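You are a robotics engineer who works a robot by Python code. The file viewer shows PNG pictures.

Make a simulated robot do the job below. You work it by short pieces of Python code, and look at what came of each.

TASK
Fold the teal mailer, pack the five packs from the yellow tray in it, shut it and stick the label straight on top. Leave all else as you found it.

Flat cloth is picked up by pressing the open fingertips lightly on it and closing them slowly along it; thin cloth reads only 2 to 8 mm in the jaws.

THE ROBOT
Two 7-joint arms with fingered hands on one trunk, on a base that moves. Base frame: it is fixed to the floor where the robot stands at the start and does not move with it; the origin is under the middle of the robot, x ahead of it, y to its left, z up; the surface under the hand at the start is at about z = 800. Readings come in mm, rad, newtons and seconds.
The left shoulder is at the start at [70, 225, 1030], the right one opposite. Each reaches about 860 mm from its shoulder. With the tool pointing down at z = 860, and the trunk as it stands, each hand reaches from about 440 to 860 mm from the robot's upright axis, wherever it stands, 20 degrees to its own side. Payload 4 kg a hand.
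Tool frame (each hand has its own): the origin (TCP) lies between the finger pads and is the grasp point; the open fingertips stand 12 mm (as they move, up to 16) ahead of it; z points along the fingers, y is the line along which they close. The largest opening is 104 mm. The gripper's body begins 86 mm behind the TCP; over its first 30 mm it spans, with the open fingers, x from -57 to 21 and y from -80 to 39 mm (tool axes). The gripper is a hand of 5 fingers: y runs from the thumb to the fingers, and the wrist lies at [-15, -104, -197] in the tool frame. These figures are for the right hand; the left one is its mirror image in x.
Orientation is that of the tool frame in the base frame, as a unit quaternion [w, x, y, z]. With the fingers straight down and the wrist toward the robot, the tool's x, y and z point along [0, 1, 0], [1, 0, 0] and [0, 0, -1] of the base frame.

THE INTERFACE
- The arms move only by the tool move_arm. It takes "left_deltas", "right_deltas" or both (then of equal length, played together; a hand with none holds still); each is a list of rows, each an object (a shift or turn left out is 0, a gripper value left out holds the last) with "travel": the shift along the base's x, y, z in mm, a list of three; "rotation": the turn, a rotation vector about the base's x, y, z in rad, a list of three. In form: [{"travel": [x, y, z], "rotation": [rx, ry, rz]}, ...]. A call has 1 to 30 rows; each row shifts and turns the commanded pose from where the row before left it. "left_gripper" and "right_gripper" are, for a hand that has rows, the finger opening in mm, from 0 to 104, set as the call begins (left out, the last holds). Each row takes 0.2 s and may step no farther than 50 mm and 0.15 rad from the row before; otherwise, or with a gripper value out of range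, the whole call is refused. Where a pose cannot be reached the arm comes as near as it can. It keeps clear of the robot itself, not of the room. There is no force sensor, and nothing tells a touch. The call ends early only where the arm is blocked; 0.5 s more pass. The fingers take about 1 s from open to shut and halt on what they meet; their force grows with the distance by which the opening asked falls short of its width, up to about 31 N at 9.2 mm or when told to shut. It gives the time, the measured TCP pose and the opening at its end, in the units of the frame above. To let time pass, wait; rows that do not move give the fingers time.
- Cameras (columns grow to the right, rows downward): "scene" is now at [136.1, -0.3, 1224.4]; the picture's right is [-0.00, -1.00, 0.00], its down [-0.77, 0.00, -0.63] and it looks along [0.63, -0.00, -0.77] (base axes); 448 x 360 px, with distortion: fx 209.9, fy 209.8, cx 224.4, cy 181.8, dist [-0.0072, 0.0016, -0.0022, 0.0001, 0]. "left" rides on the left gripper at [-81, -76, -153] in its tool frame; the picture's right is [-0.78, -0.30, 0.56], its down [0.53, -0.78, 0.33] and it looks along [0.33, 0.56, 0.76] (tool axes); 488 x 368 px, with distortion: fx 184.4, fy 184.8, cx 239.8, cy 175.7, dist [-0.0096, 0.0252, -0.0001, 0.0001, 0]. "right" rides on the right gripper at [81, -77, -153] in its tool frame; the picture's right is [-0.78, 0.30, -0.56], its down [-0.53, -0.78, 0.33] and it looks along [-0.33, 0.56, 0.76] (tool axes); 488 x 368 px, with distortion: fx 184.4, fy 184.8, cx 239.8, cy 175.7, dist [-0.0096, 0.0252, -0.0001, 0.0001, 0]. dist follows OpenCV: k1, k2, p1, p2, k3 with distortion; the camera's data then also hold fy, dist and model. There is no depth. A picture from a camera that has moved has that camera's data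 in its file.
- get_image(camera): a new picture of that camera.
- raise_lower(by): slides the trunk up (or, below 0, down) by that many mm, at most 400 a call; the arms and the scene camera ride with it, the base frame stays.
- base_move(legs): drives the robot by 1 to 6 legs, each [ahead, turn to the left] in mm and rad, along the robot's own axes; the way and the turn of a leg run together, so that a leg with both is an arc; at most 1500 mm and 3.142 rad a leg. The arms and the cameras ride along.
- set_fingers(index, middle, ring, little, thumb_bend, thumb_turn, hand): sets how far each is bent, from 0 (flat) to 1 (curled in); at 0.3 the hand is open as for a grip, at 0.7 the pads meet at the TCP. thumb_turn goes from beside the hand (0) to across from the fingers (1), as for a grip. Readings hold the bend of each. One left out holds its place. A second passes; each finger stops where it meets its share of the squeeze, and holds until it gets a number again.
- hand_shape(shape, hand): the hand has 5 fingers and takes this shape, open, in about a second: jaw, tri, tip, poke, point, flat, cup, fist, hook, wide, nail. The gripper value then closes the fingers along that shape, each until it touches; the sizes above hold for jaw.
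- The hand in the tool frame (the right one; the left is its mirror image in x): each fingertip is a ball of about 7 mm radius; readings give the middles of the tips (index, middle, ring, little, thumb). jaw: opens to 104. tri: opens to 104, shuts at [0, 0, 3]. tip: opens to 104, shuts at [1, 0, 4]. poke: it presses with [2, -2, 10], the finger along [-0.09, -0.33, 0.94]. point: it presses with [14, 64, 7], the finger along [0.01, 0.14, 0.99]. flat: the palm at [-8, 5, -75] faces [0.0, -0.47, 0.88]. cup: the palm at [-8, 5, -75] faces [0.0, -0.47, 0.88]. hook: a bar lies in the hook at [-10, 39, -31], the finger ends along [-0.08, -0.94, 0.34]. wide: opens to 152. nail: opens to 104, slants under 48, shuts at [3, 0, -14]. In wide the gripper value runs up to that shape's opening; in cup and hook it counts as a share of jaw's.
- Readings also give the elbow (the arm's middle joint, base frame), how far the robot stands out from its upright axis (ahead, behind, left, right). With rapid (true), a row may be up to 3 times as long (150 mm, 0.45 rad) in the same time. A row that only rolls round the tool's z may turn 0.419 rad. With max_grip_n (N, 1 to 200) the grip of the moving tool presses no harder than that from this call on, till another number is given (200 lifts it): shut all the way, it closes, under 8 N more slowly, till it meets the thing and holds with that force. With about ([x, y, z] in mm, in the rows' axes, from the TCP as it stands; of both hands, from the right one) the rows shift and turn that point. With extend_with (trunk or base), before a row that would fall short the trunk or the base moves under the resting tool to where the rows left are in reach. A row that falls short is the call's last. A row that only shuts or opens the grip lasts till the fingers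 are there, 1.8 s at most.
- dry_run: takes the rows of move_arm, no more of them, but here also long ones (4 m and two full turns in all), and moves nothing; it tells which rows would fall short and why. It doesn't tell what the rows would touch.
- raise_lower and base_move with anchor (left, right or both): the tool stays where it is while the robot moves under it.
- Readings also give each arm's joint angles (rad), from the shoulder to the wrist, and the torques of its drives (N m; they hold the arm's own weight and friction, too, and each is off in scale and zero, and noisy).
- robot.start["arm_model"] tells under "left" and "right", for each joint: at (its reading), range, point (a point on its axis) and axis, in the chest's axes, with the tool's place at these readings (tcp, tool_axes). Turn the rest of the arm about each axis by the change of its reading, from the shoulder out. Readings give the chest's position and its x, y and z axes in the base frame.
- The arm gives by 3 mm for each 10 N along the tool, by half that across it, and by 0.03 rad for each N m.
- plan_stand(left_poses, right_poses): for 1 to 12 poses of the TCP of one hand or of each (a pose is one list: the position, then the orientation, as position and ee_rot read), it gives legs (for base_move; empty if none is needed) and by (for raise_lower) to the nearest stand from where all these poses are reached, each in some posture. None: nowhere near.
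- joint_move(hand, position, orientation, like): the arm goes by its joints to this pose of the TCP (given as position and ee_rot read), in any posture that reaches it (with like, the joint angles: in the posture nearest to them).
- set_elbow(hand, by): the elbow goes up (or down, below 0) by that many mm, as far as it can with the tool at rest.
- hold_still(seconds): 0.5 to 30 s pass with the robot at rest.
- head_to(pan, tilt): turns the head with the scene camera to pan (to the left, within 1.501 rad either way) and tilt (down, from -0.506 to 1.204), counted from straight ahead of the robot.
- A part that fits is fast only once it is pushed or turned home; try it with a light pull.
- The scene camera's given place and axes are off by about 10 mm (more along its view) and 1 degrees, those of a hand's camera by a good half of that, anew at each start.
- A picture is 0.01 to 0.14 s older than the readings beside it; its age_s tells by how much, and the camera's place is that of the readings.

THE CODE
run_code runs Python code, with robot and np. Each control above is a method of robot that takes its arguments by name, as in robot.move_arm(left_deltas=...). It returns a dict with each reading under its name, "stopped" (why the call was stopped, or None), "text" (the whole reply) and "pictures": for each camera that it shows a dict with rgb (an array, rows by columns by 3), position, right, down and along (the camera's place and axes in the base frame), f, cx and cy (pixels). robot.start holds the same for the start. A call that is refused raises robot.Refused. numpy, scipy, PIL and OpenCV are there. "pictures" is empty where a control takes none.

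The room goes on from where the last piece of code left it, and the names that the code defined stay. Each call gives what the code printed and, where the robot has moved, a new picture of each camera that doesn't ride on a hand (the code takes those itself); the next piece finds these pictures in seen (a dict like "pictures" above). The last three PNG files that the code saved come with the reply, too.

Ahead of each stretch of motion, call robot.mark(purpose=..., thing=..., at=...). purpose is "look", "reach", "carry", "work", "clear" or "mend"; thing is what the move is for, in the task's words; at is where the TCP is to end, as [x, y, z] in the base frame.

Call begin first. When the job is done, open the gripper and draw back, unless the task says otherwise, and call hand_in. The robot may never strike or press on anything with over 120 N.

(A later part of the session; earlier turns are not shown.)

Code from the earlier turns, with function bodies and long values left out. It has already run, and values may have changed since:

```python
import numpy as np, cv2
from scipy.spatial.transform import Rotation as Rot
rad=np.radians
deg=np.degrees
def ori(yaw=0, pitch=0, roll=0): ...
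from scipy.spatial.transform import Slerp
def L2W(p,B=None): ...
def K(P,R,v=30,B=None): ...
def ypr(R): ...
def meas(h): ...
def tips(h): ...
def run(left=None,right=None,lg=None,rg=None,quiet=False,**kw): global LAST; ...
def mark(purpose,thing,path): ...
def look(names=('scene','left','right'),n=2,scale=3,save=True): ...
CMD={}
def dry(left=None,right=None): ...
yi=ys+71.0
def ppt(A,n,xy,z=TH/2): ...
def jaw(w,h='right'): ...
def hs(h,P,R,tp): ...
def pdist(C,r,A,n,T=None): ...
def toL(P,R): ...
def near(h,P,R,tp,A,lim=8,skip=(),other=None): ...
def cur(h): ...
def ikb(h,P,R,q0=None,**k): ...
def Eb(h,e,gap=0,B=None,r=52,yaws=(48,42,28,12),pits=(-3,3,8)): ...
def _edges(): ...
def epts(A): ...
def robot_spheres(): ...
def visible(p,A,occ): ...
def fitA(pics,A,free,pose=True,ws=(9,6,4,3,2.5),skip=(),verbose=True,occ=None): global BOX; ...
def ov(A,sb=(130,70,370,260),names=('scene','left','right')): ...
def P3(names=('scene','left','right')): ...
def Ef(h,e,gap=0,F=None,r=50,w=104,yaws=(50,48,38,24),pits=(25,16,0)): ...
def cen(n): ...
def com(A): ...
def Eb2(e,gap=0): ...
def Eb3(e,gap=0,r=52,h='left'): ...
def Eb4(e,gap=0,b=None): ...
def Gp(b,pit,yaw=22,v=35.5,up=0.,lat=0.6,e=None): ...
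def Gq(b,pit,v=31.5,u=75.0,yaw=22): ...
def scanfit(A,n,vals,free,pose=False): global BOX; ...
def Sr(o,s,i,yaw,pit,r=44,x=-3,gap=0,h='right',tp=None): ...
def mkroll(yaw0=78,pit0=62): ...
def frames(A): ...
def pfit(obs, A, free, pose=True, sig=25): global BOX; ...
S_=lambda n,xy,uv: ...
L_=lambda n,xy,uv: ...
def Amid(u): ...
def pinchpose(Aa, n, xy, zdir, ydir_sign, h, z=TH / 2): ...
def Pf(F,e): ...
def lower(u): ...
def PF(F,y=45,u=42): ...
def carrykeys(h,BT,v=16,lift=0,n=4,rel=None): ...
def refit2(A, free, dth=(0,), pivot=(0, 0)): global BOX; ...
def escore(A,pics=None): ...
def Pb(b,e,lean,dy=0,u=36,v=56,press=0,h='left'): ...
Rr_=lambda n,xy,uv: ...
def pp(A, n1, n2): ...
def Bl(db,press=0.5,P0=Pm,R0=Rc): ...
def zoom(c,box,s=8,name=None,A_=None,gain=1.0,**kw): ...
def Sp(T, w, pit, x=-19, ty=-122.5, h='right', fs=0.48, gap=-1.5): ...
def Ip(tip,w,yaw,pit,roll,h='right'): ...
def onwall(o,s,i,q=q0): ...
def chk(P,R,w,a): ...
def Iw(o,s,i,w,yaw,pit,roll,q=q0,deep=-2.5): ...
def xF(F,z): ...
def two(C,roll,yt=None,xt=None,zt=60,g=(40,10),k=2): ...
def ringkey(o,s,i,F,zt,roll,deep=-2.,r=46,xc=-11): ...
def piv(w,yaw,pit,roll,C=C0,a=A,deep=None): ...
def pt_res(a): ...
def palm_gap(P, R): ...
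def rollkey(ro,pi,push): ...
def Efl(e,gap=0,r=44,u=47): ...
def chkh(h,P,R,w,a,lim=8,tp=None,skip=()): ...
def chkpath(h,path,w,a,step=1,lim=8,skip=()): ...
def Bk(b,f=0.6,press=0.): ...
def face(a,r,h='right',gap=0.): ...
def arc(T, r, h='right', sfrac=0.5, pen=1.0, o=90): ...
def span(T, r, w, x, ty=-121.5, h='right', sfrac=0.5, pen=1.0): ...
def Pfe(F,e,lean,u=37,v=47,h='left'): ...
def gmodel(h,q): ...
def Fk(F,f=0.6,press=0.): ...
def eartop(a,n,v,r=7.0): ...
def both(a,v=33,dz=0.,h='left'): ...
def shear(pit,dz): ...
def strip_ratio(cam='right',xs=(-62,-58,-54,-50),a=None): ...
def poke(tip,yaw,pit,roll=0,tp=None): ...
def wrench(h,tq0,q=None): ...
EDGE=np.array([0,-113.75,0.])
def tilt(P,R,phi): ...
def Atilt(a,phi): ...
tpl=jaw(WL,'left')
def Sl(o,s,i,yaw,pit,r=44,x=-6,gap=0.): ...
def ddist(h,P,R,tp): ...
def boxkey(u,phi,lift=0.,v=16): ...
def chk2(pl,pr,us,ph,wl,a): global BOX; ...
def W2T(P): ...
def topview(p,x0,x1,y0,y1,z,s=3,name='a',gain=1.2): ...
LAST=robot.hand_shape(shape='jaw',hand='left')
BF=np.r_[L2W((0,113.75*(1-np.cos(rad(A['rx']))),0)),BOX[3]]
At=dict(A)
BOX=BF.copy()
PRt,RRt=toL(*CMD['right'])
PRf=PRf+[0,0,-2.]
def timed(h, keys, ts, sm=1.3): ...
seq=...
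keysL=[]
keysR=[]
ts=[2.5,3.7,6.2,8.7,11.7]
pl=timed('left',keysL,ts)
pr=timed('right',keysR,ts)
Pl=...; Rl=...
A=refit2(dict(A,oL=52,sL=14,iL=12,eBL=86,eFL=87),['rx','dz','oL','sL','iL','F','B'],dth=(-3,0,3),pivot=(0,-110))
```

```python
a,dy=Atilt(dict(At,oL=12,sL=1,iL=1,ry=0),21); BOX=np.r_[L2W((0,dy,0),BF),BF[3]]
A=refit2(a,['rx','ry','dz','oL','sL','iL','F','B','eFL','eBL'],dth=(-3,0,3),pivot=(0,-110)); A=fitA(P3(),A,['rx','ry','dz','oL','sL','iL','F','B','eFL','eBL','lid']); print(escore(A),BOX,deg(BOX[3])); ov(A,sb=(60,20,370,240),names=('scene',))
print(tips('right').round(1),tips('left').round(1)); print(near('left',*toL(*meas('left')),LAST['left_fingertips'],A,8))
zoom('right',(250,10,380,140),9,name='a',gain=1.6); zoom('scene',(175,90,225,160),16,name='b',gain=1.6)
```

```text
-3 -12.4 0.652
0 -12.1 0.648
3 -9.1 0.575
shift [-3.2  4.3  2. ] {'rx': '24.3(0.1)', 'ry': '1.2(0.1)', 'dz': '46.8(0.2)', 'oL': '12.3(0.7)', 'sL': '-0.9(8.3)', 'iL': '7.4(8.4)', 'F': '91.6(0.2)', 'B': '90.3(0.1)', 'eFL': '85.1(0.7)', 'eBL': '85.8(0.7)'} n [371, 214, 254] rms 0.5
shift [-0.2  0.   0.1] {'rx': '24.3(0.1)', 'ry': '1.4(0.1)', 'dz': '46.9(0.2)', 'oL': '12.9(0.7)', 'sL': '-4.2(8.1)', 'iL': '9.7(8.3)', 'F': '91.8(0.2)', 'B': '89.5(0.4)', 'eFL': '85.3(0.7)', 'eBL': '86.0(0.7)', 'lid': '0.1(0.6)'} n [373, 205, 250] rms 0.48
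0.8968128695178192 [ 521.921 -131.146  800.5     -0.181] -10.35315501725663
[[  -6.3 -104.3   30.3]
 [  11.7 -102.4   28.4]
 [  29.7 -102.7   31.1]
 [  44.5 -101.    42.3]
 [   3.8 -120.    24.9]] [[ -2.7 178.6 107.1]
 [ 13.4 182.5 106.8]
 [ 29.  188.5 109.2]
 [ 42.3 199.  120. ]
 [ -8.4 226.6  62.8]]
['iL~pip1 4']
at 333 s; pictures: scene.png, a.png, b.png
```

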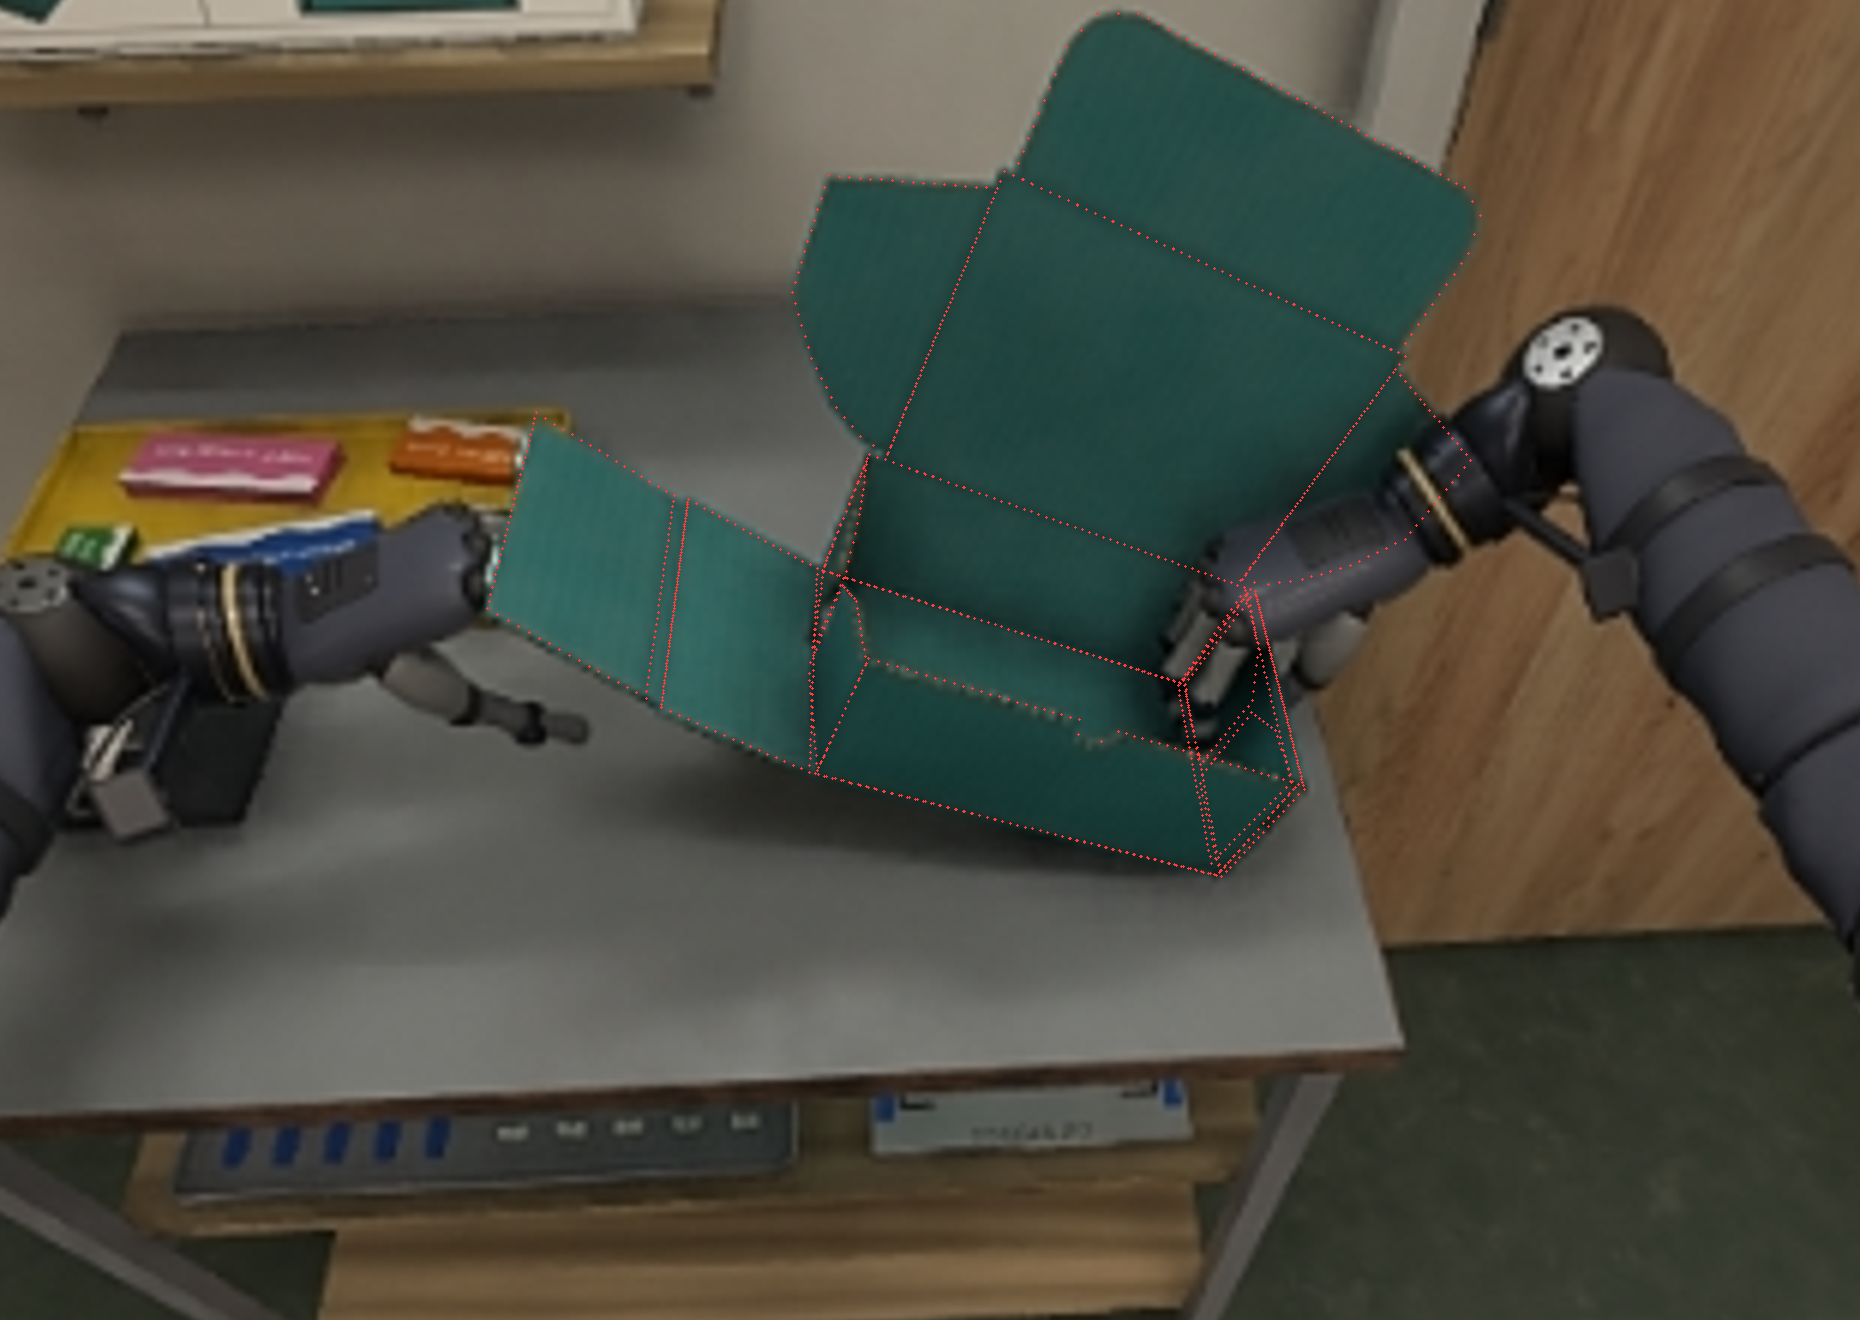

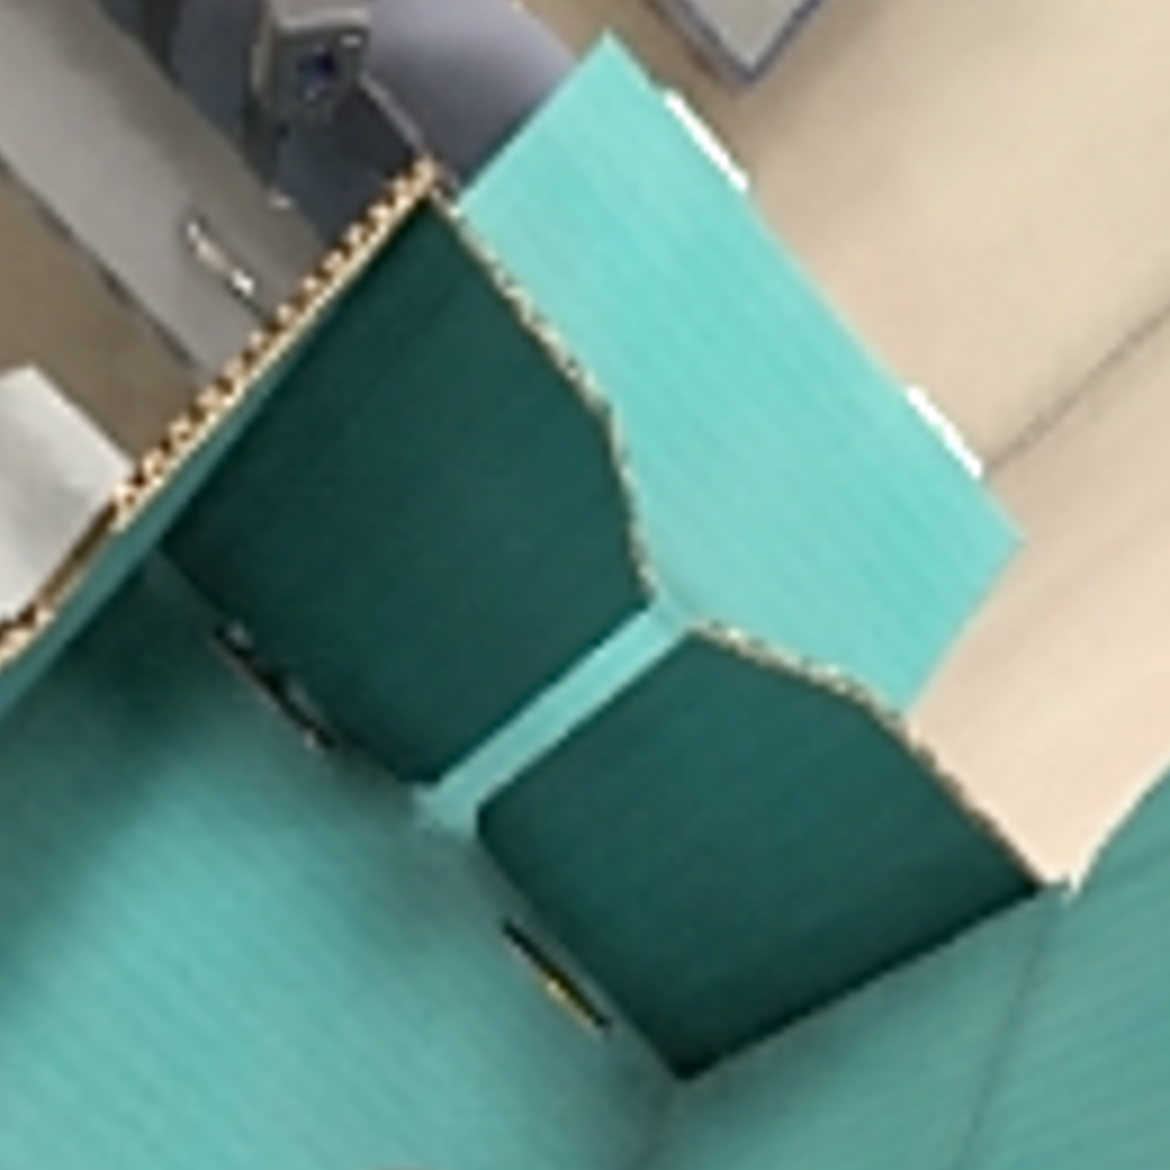

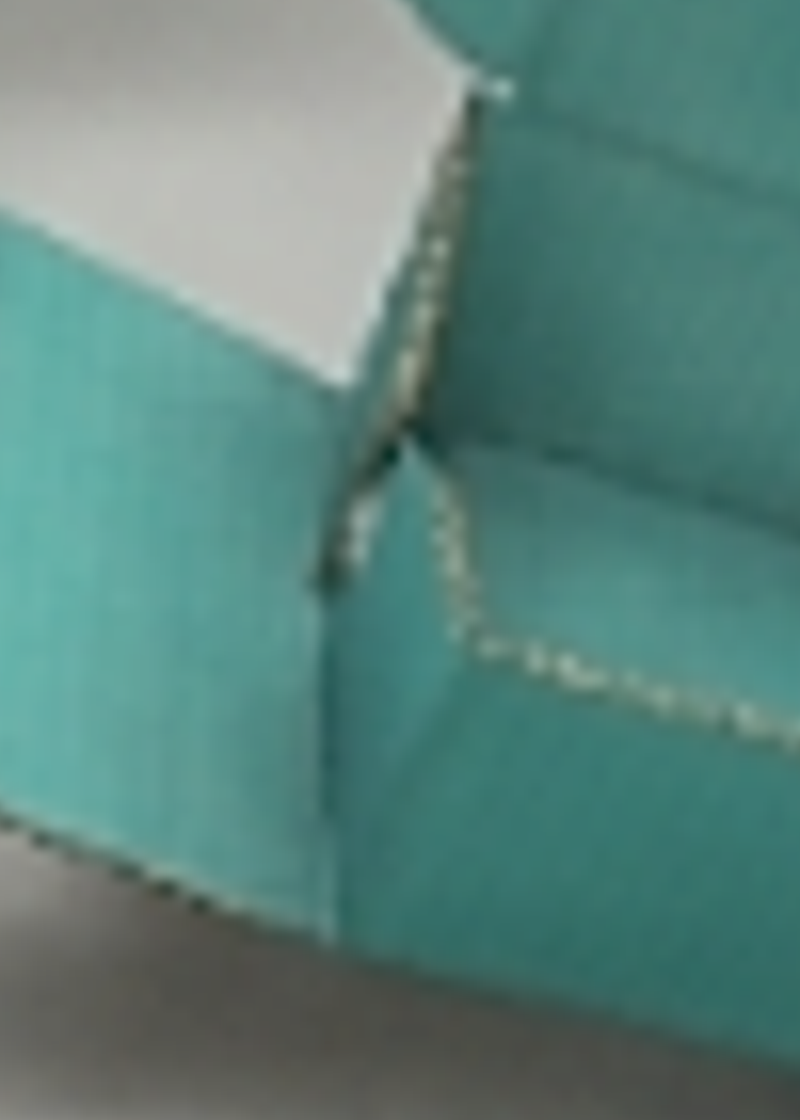

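```python
phi0=A['rx']; BF=np.r_[L2W((0,113.75*(1-np.cos(rad(phi0))),0)),BOX[3]]; At=dict(A); A=dict(A,rx=0.,ry=0.,dz=0.,sL=2.5,iL=3.); BOX=BF.copy()
print(toL(*CMD['right'])[0].round(1),ypr(toL(*CMD['right'])[1]),toL(*CMD['left'])[0].round(1))
WR=92; tpr=jaw(WR)
def pin(phi,pit,yaw=93,y=-42,x=-8,press=0.):
    C=tilt((x,y,9.3),np.eye(3),phi)[0]; R=ori(yaw,pit,0); return C-R@(tpr[0]+tpr[1])/2-[0,0,press],R
def chkr(P,R,phi,w):
    Pl,Rl=tilt(P,R,-phi); C,r,nm=hs('right',P,R,jaw(w)); j=(C[:,2]-r).argmin()
    print(phi,P.round(),ypr(R),[x for x in near('right',Pl,Rl,jaw(w),A,9) if 'TABLE' not in x],'low',nm[j],(C[j,2]-r[j]).round())
Pc_,Rc_=toL(*CMD['right'])
for w in (10,50,92): chkr(Pc_+[0,0,w/15],Rc_,phi0,w)
ks=[(pin(phi0,17,97,press=-5),phi0),(pin(phi0,17,96),phi0),(pin(16,12,95),16),(pin(8,6,94),8),(pin(0,1,93,press=0),0)]
for (P,R),f in ks: chkr(P,R,f,WR)
for o,s,i in ((50,10,8),(56,11,9),(60,12,10)): print((o,s,i),near('left',*toL(*meas('left')),LAST['left_fingertips'],dict(A,oL=o,sL=s,iL=i),8),ppt(dict(A,oL=o,sL=s,iL=i),'iL',(0,yi)).round())
print(tips('left').round())
```

```text
[   1.2 -122.1   27.2] [99.5 13.4  2.5] [ -2.7 196.   90.8]
24.28996359328305 [   1. -122.   28.] [99.5 13.4  2.5] ['lid~palm 7', 'eFR~tip0 2', 'eBR~tip1 4', 'wR~cuff -4', 'oR~tip4 2', 'sR~thenar 7', 'iR~tip0 -2'] low tip4 14.0
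24.28996359328305 [   1. -122.   31.] [99.5 13.4  2.5] ['lid~palm 7', 'wR~cuff -4'] low tip4 13.0
24.28996359328305 [   1. -122.   33.] [99.5 13.4  2.5] ['lid~palm 7', 'wR~cuff -3'] low tip4 11.0
24.28996359328305 [  -4. -104.   31.] [97. 17.  0.] ['base~tip1 4', 'oR~thenar 2', 'sR~thenar 2', 'iR~thenar 6'] low tip4 6.0
24.28996359328305 [  -5. -104.   26.] [96. 17.  0.] ['base~tip1 -1', 'oR~thenar -1', 'sR~thenar -1', 'iR~thenar 4'] low tip4 1.0
16 [  -6. -100.   21.] [95. 12.  0.] ['base~tip1 -1', 'oR~thenar -0', 'sR~thenar -0', 'iR~thenar 6'] low tip4 0.0
8 [ -7. -97.  17.] [94.  6.  0.] ['base~tip1 -1', 'oR~thenar 1', 'sR~thenar 1', 'iR~thenar 7'] low tip4 2.0
0 [ -8. -95.  12.] [93.  1.  0.] ['base~tip1 -1', 'oR~thenar 3', 'sR~thenar 3'] low tip4 1.0
(50, 10, 8) ['iL~tip3 -6'] [  0. 190. 129.]
(56, 11, 9) ['iL~dip0 -8'] [  0. 174. 137.]
(60, 12, 10) ['iL~dip0 3'] [  0. 161. 142.]
[[ -3. 169. 107.]
 [ 13. 172. 107.]
 [ 29. 178. 109.]
 [ 42. 189. 120.]
 [ -8. 217.  63.]]
at 333 s; pictures: none, as the robot has not moved
```

```python
import inspect, time
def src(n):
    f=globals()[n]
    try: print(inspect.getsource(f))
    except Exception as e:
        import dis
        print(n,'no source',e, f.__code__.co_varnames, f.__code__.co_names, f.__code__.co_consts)
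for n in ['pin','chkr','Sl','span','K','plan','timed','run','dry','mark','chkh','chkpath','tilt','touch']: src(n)
look()
ov(At,sb=(60,20,370,240)) if False else None
```

```text
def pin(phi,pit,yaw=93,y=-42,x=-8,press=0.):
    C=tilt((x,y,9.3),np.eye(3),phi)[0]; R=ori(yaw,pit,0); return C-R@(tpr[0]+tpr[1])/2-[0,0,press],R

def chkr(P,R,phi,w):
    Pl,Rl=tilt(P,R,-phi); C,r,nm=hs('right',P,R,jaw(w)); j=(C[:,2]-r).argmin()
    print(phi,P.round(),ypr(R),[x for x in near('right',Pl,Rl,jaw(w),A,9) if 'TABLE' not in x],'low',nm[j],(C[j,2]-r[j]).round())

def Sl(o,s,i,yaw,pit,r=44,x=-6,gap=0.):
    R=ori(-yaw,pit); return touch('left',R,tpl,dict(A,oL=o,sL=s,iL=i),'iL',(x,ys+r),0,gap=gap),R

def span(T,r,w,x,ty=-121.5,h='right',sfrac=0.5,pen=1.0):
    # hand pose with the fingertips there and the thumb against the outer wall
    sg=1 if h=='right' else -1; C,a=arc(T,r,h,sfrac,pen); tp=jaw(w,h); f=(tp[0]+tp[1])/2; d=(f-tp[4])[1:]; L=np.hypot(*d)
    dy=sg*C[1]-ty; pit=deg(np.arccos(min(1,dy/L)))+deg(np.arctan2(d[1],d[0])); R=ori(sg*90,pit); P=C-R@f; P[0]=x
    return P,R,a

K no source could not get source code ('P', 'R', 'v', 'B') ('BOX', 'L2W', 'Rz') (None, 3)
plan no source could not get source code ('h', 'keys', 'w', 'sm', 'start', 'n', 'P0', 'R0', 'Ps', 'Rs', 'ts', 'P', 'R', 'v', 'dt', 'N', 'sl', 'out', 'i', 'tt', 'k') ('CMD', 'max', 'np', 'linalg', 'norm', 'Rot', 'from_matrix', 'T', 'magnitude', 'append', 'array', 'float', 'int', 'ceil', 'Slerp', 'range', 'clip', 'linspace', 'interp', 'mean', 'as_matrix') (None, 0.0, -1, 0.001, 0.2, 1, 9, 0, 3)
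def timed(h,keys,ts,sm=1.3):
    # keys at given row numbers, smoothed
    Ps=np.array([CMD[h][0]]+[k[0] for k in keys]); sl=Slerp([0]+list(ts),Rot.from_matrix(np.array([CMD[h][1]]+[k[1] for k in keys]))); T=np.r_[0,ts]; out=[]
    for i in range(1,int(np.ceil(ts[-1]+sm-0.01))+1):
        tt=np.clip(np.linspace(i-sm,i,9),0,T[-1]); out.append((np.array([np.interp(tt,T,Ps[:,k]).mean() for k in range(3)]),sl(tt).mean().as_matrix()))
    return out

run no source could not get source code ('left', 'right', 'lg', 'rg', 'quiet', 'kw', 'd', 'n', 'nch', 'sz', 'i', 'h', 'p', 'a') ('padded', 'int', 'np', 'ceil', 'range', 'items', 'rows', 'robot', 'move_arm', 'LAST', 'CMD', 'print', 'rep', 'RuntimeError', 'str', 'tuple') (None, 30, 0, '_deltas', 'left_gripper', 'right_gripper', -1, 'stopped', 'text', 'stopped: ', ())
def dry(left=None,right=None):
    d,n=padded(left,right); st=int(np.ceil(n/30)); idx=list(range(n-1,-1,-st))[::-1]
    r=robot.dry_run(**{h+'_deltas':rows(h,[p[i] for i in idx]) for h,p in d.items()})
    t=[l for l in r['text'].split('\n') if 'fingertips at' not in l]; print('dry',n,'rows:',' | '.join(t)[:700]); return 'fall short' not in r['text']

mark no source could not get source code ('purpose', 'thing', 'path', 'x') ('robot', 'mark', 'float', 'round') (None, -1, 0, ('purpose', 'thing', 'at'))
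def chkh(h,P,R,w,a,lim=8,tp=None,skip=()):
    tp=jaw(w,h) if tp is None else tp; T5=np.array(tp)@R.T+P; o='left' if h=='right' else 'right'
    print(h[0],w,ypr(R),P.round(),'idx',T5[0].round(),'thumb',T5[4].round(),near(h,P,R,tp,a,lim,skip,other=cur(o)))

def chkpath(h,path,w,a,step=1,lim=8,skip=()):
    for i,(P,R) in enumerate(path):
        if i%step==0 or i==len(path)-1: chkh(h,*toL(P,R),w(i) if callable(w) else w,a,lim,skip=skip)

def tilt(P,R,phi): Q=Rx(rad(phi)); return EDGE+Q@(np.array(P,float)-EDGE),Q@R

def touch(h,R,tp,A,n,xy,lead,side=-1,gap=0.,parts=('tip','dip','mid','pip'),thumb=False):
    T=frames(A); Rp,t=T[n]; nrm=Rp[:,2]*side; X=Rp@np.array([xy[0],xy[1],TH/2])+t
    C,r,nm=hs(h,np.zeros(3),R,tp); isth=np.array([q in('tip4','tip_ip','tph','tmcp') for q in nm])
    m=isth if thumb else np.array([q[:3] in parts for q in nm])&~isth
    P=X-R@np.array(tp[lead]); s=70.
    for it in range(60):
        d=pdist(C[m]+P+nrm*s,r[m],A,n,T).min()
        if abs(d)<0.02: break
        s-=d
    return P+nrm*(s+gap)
at 333 s; pictures: scene.png, left.png, right.png
```

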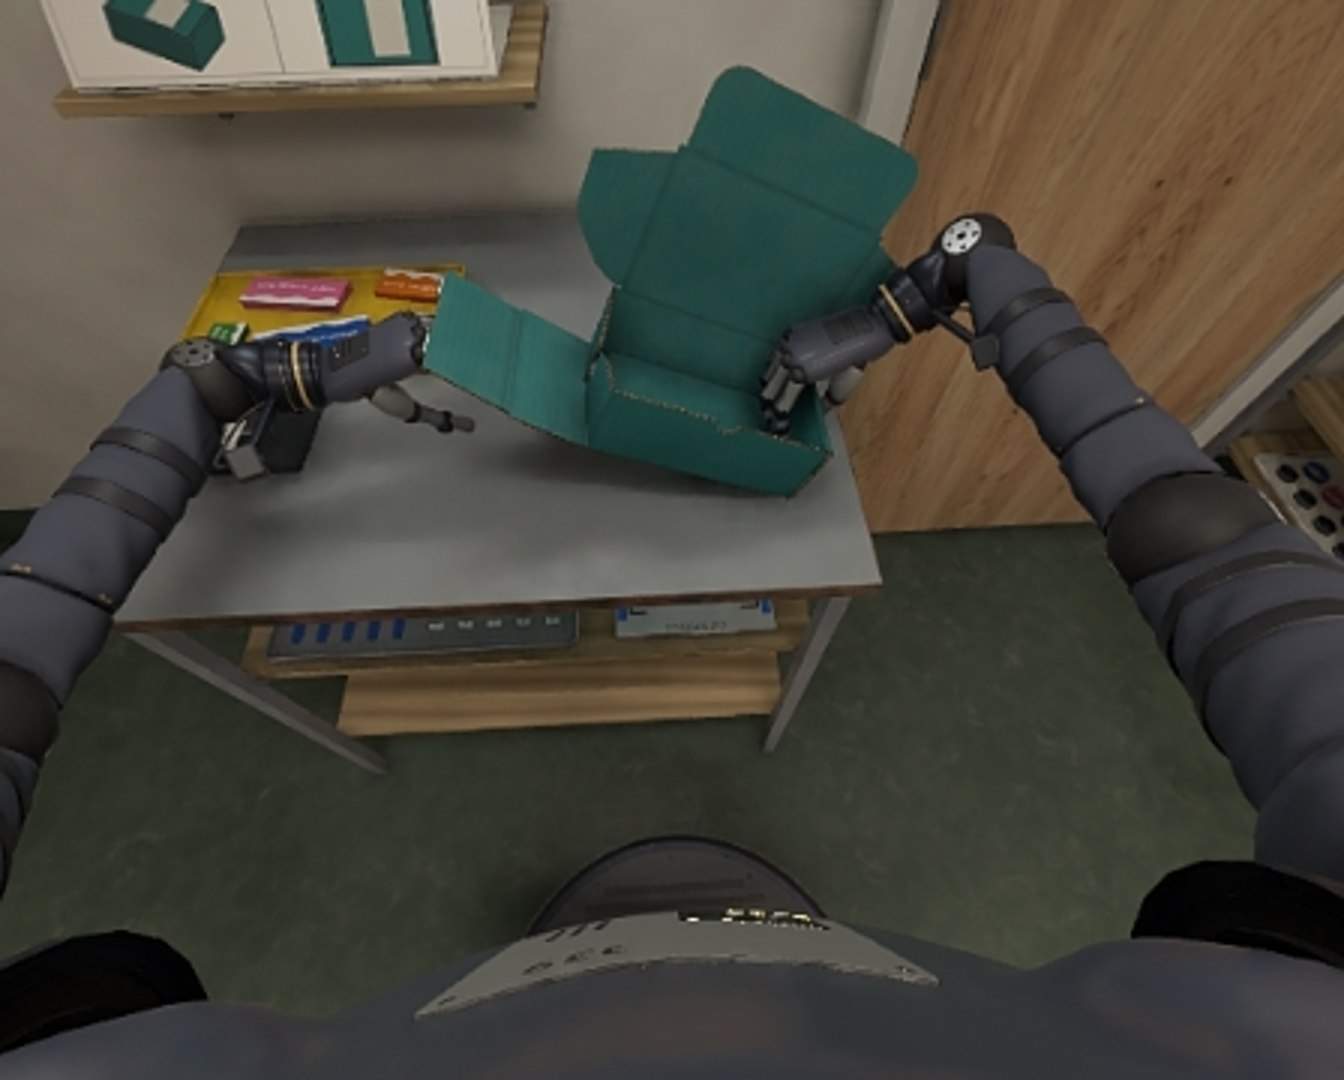

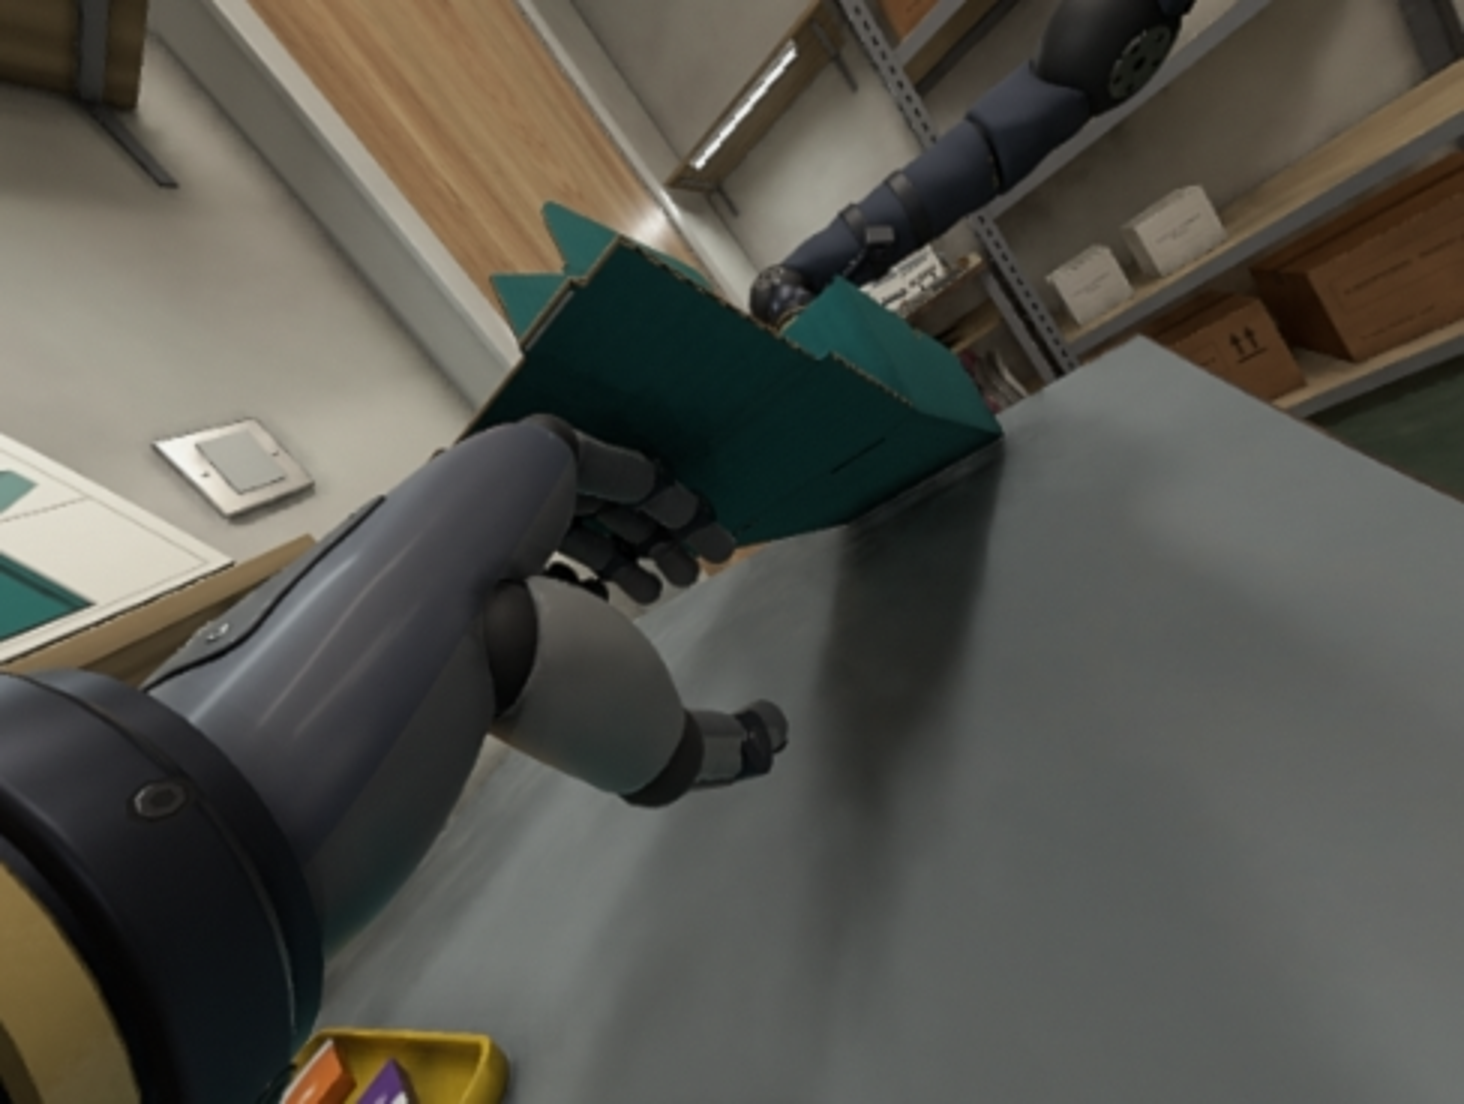

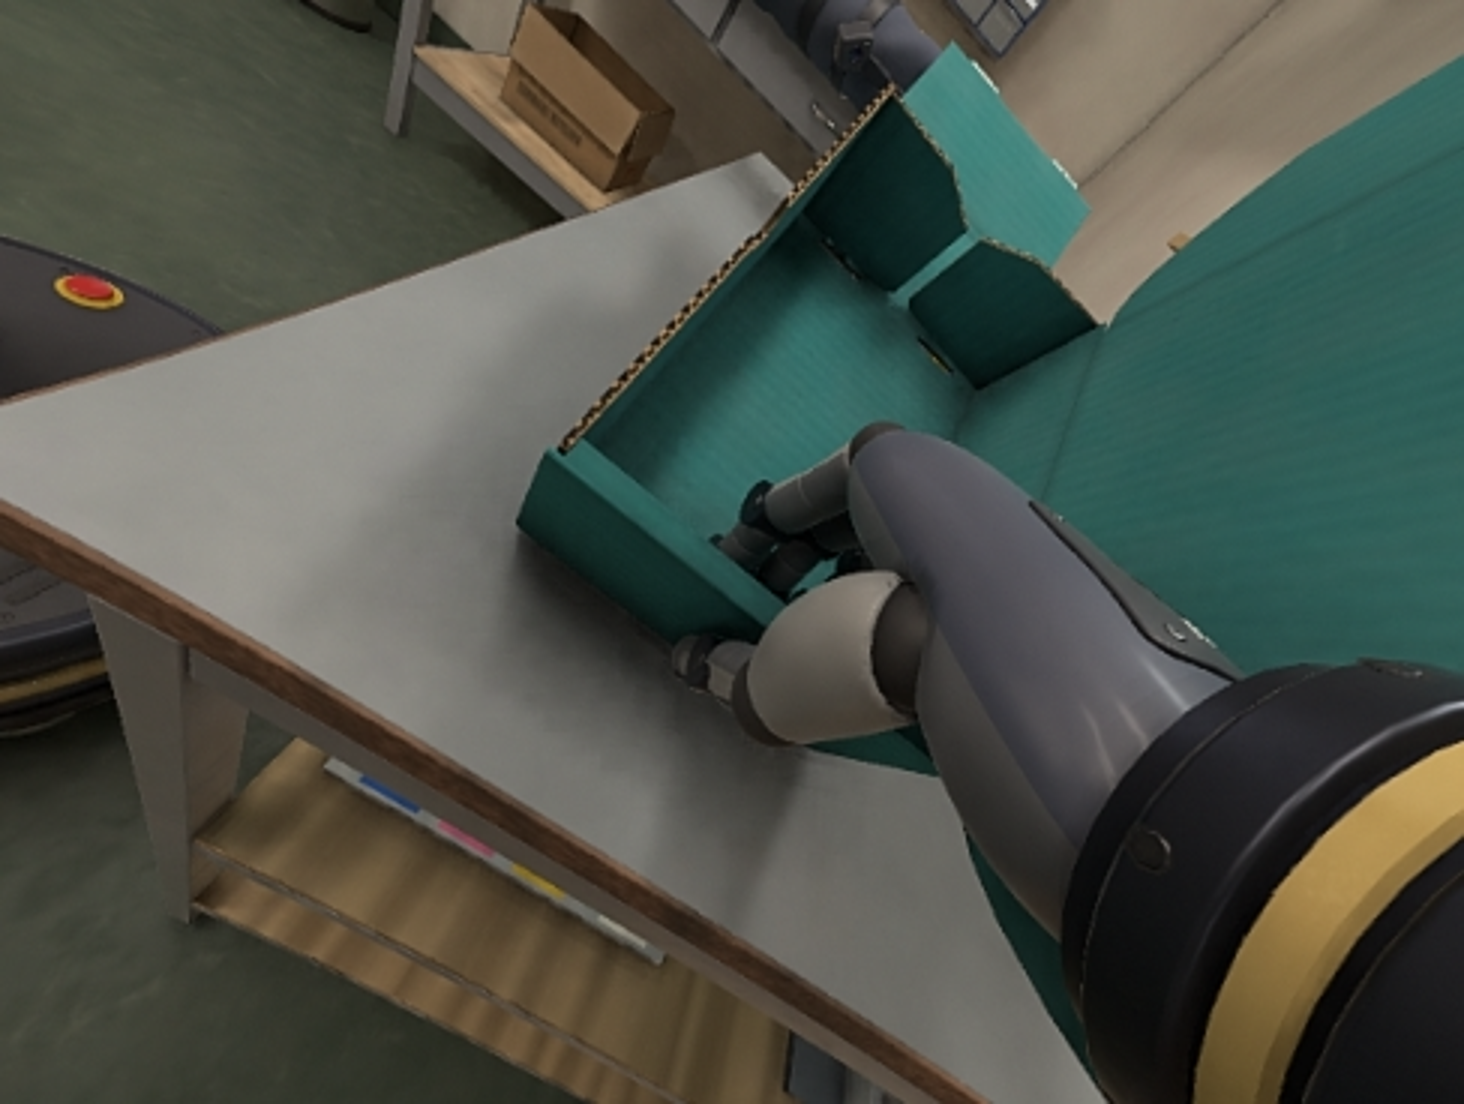

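```python
print(EDGE,WR,tpr)
for phi,pit,yaw,y,pr in [(24.3,13,97,-45,-5),(24.3,13,96,-45,0),(16,9,95,-45,0),(8,4,94,-45,0),(0,-1,93,-45,0),(0,-3,93,-45,0),(0,-3,93,-45,4)]:
    P,R=pin(phi,pit,yaw,y=y,press=pr); chkr(P,R,phi,WR)
print(cur('right')[:2] if False else '')
chkr(*toL(*CMD['right']),24.3,7)
for w in (30,60,92): chkr(*toL(*CMD['right']),24.3,w)
```

```text
[   0.   -113.75    0.  ] 92 [[  6.     52.558   3.115]
 [-11.     53.265   4.265]
 [-27.885  53.646   0.265]
 [-42.885  51.577 -18.192]
 [  0.    -53.558   2.292]]
24.3 [  -4. -107.   33.] [97. 13.  0.] ['base~tip1 3', 'oR~thenar 6', 'sR~thenar 6'] low tip4 12.0
24.3 [  -5. -107.   28.] [96. 13.  0.] ['base~tip1 -1', 'oR~thenar 3', 'sR~thenar 3', 'iR~thenar 6'] low tip4 7.0
16 [  -6. -103.   23.] [95.  9.  0.] ['base~tip1 -1', 'oR~thenar 2', 'sR~thenar 2', 'iR~thenar 7'] low tip4 5.0
8 [  -7. -100.   19.] [94.  4.  0.] ['base~tip1 -1', 'oR~thenar 2', 'sR~thenar 2', 'iR~thenar 9'] low tip4 5.0
0 [ -8. -98.  14.] [93. -1.  0.] ['base~tip1 -1', 'oR~thenar 4', 'sR~thenar 4'] low tip1 2.0
0 [ -8. -98.  16.] [93. -3.  0.] ['base~tip1 -1', 'oR~thenar 3', 'sR~thenar 3'] low tip1 2.0
0 [ -8. -98.  12.] [93. -3.  0.] ['base~tip1 -5', 'oR~thenar 2', 'sR~thenar 2', 'iR~cmc 9'] low tip1 -2.0

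24.3 [   1. -122.   27.] [99.5 13.4  2.5] ['lid~palm 7', 'eFR~tip0 -0', 'eBR~tip1 2', 'wR~cuff -4', 'oR~tip4 1', 'sR~thenar 6', 'iR~tip0 -4'] low tip4 14.0
24.3 [   1. -122.   27.] [99.5 13.4  2.5] ['lid~palm 7', 'wR~cuff -4', 'iR~tip0 7'] low tip4 12.0
24.3 [   1. -122.   27.] [99.5 13.4  2.5] ['base~tip1 7', 'lid~palm 7', 'wR~cuff -4'] low tip4 8.0
24.3 [   1. -122.   27.] [99.5 13.4  2.5] ['base~tip1 4', 'lid~palm 7', 'wR~cuff -4'] low tip4 5.0
at 333 s; pictures: none, as the robot has not moved
```

```python
Pl,Rl=toL(*CMD['left'])
C,r,nm=hs('left',Pl,Rl,tpl)
for c,rr,n_ in zip(C,r,nm):
    if n_[-1] in '01' or not n_[-1].isdigit(): print(n_,c.round(),rr,end=' | ')
print()
for phi in (24.3,18,12,6,0):
    P,R=tilt(Pl,Rl,-phi)
    # share the bend between hinges roughly by moment
    for o in np.arange(5,80,1.):
        a=dict(A,oL=o,sL=2.5+max(0,o-13)*0.2,iL=3+max(0,o-13)*0.16)
        Cc,rr,nn=hs('left',P,R,tpl); T=frames(a)
        # signed distance: hand must be on the outer side
        Rp,t=T['iL']; Ro,to=T['oL']
        d=min(pdist(Cc,rr,a,'iL',T).min(),pdist(Cc,rr,a,'oL',T).min())
        side=((Cc-t)@Rp[:,2]).max()
        if d>0 and side<5:
            print(phi,o,round(a['sL']),round(a['iL']),near('left',P,R,tpl,a,6)); break
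```

```text
tip0 [ -3. 170. 110.] 7.0 | dip0 [ -5. 172. 126.] 8.5 | mid0 [ -8. 177. 136.] 8.0 | pip0 [-11. 183. 146.] 10.0 | ph0 [-16. 195. 151.] 9.0 | ph0 [-21. 208. 155.] 9.5 | mcp0 [-26. 221. 160.] 11.0 | tip1 [ 14. 173. 110.] 7.0 | dip1 [ 13. 174. 127.] 8.5 | mid1 [ 12. 179. 138.] 8.0 | pip1 [ 10. 183. 149.] 10.0 | ph1 [  6. 197. 153.] 9.0 | ph1 [  3. 211. 158.] 9.5 | mcp1 [ -1. 224. 162.] 11.0 | tip_ip [-11. 231.  73.] 9.5 | tph [-14. 243.  82.] 8.5 | tmcp [-18. 255.  91.] 12.0 | thenar [-20. 263. 112.] 17.0 | cmc [-23. 272. 133.] 18.0 | palm [-20. 240. 159.] 17.0 | palm [  3. 246. 159.] 17.0 | palm [ 26. 251. 159.] 17.0 | palm [-24. 264. 156.] 17.0 | palm [ -3. 269. 156.] 17.0 | palm [ 18. 274. 156.] 17.0 | palm [-24. 287. 150.] 17.0 | palm [ -9. 291. 150.] 17.0 | palm [  7. 295. 150.] 17.0 | cuff [-16. 319. 146.] 32.0 | cuff [-26. 359. 152.] 34.0 | wrist [-37. 405. 160.] 44.0 | cam [-126.  345.  150.] 24.0 | bracket [-92. 358. 152.] 13.0 | 
24.3 12.0 2 3 ['iL~pip1 1', 'TABLE~palm -17']
18 28.0 6 5 ['iL~pip1 1', 'TABLE~wrist -44']
12 41.0 8 7 ['iL~dip0 2', 'TABLE~tip_ip -10']
6 51.0 10 9 ['iL~dip0 0']
0 59.0 12 10 ['iL~dip0 1']
at 333 s; pictures: none, as the robot has not moved
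```

```python
kk=[pin(24.3,13,97,y=-45,press=-5),pin(24.3,13,96,y=-45),pin(16,9,95,y=-45),pin(8,4,94,y=-45),pin(0,-1,93,y=-45),pin(0,-1,93,y=-45,press=3)]
P0,R0=toL(*CMD['right'])
keys=[K(P0,R0)]+[K(P,R) for P,R in kk]
pr=timed('right',keys,[1.5,5,6.5,10,13.5,17,18])
dry(right=pr)
tq0={h:np.array(LAST[h+'_joint torques']) for h in('left','right')}
mark('work','teal mailer: press its floor flat so the left side wall folds up',pr)
run(right=pr,rg=92)
print(wrench('left',tq0['left']),wrench('right',tq0['right']))
look(save=False)
a=dict(A,oL=59,sL=12,iL=10)
ov(a,sb=(60,20,370,240))
```

```text
dry 20 rows: every row is in reach
t 338.7 stopped: None
  right at [ -6.9 -97.7  15.2] ypr [92.9 -0.6  0.1] err [0.8 0.2 4.3] rot [ 0.007  0.002 -0.002] w 92.7
    q [0.922, 0.471, -0.829, 1.23, 1.468, -1.422, -1.117] tq [17.03, 2.13, 2.39, 3.12, 0.27, 0.04, -0.01] elbow [-262. -335.  182.]
[ 0.3 -0.1  0.5] [-1.4  1.5  3.7]
at 339 s; pictures: scene, scene.png, left.png, right.png
```

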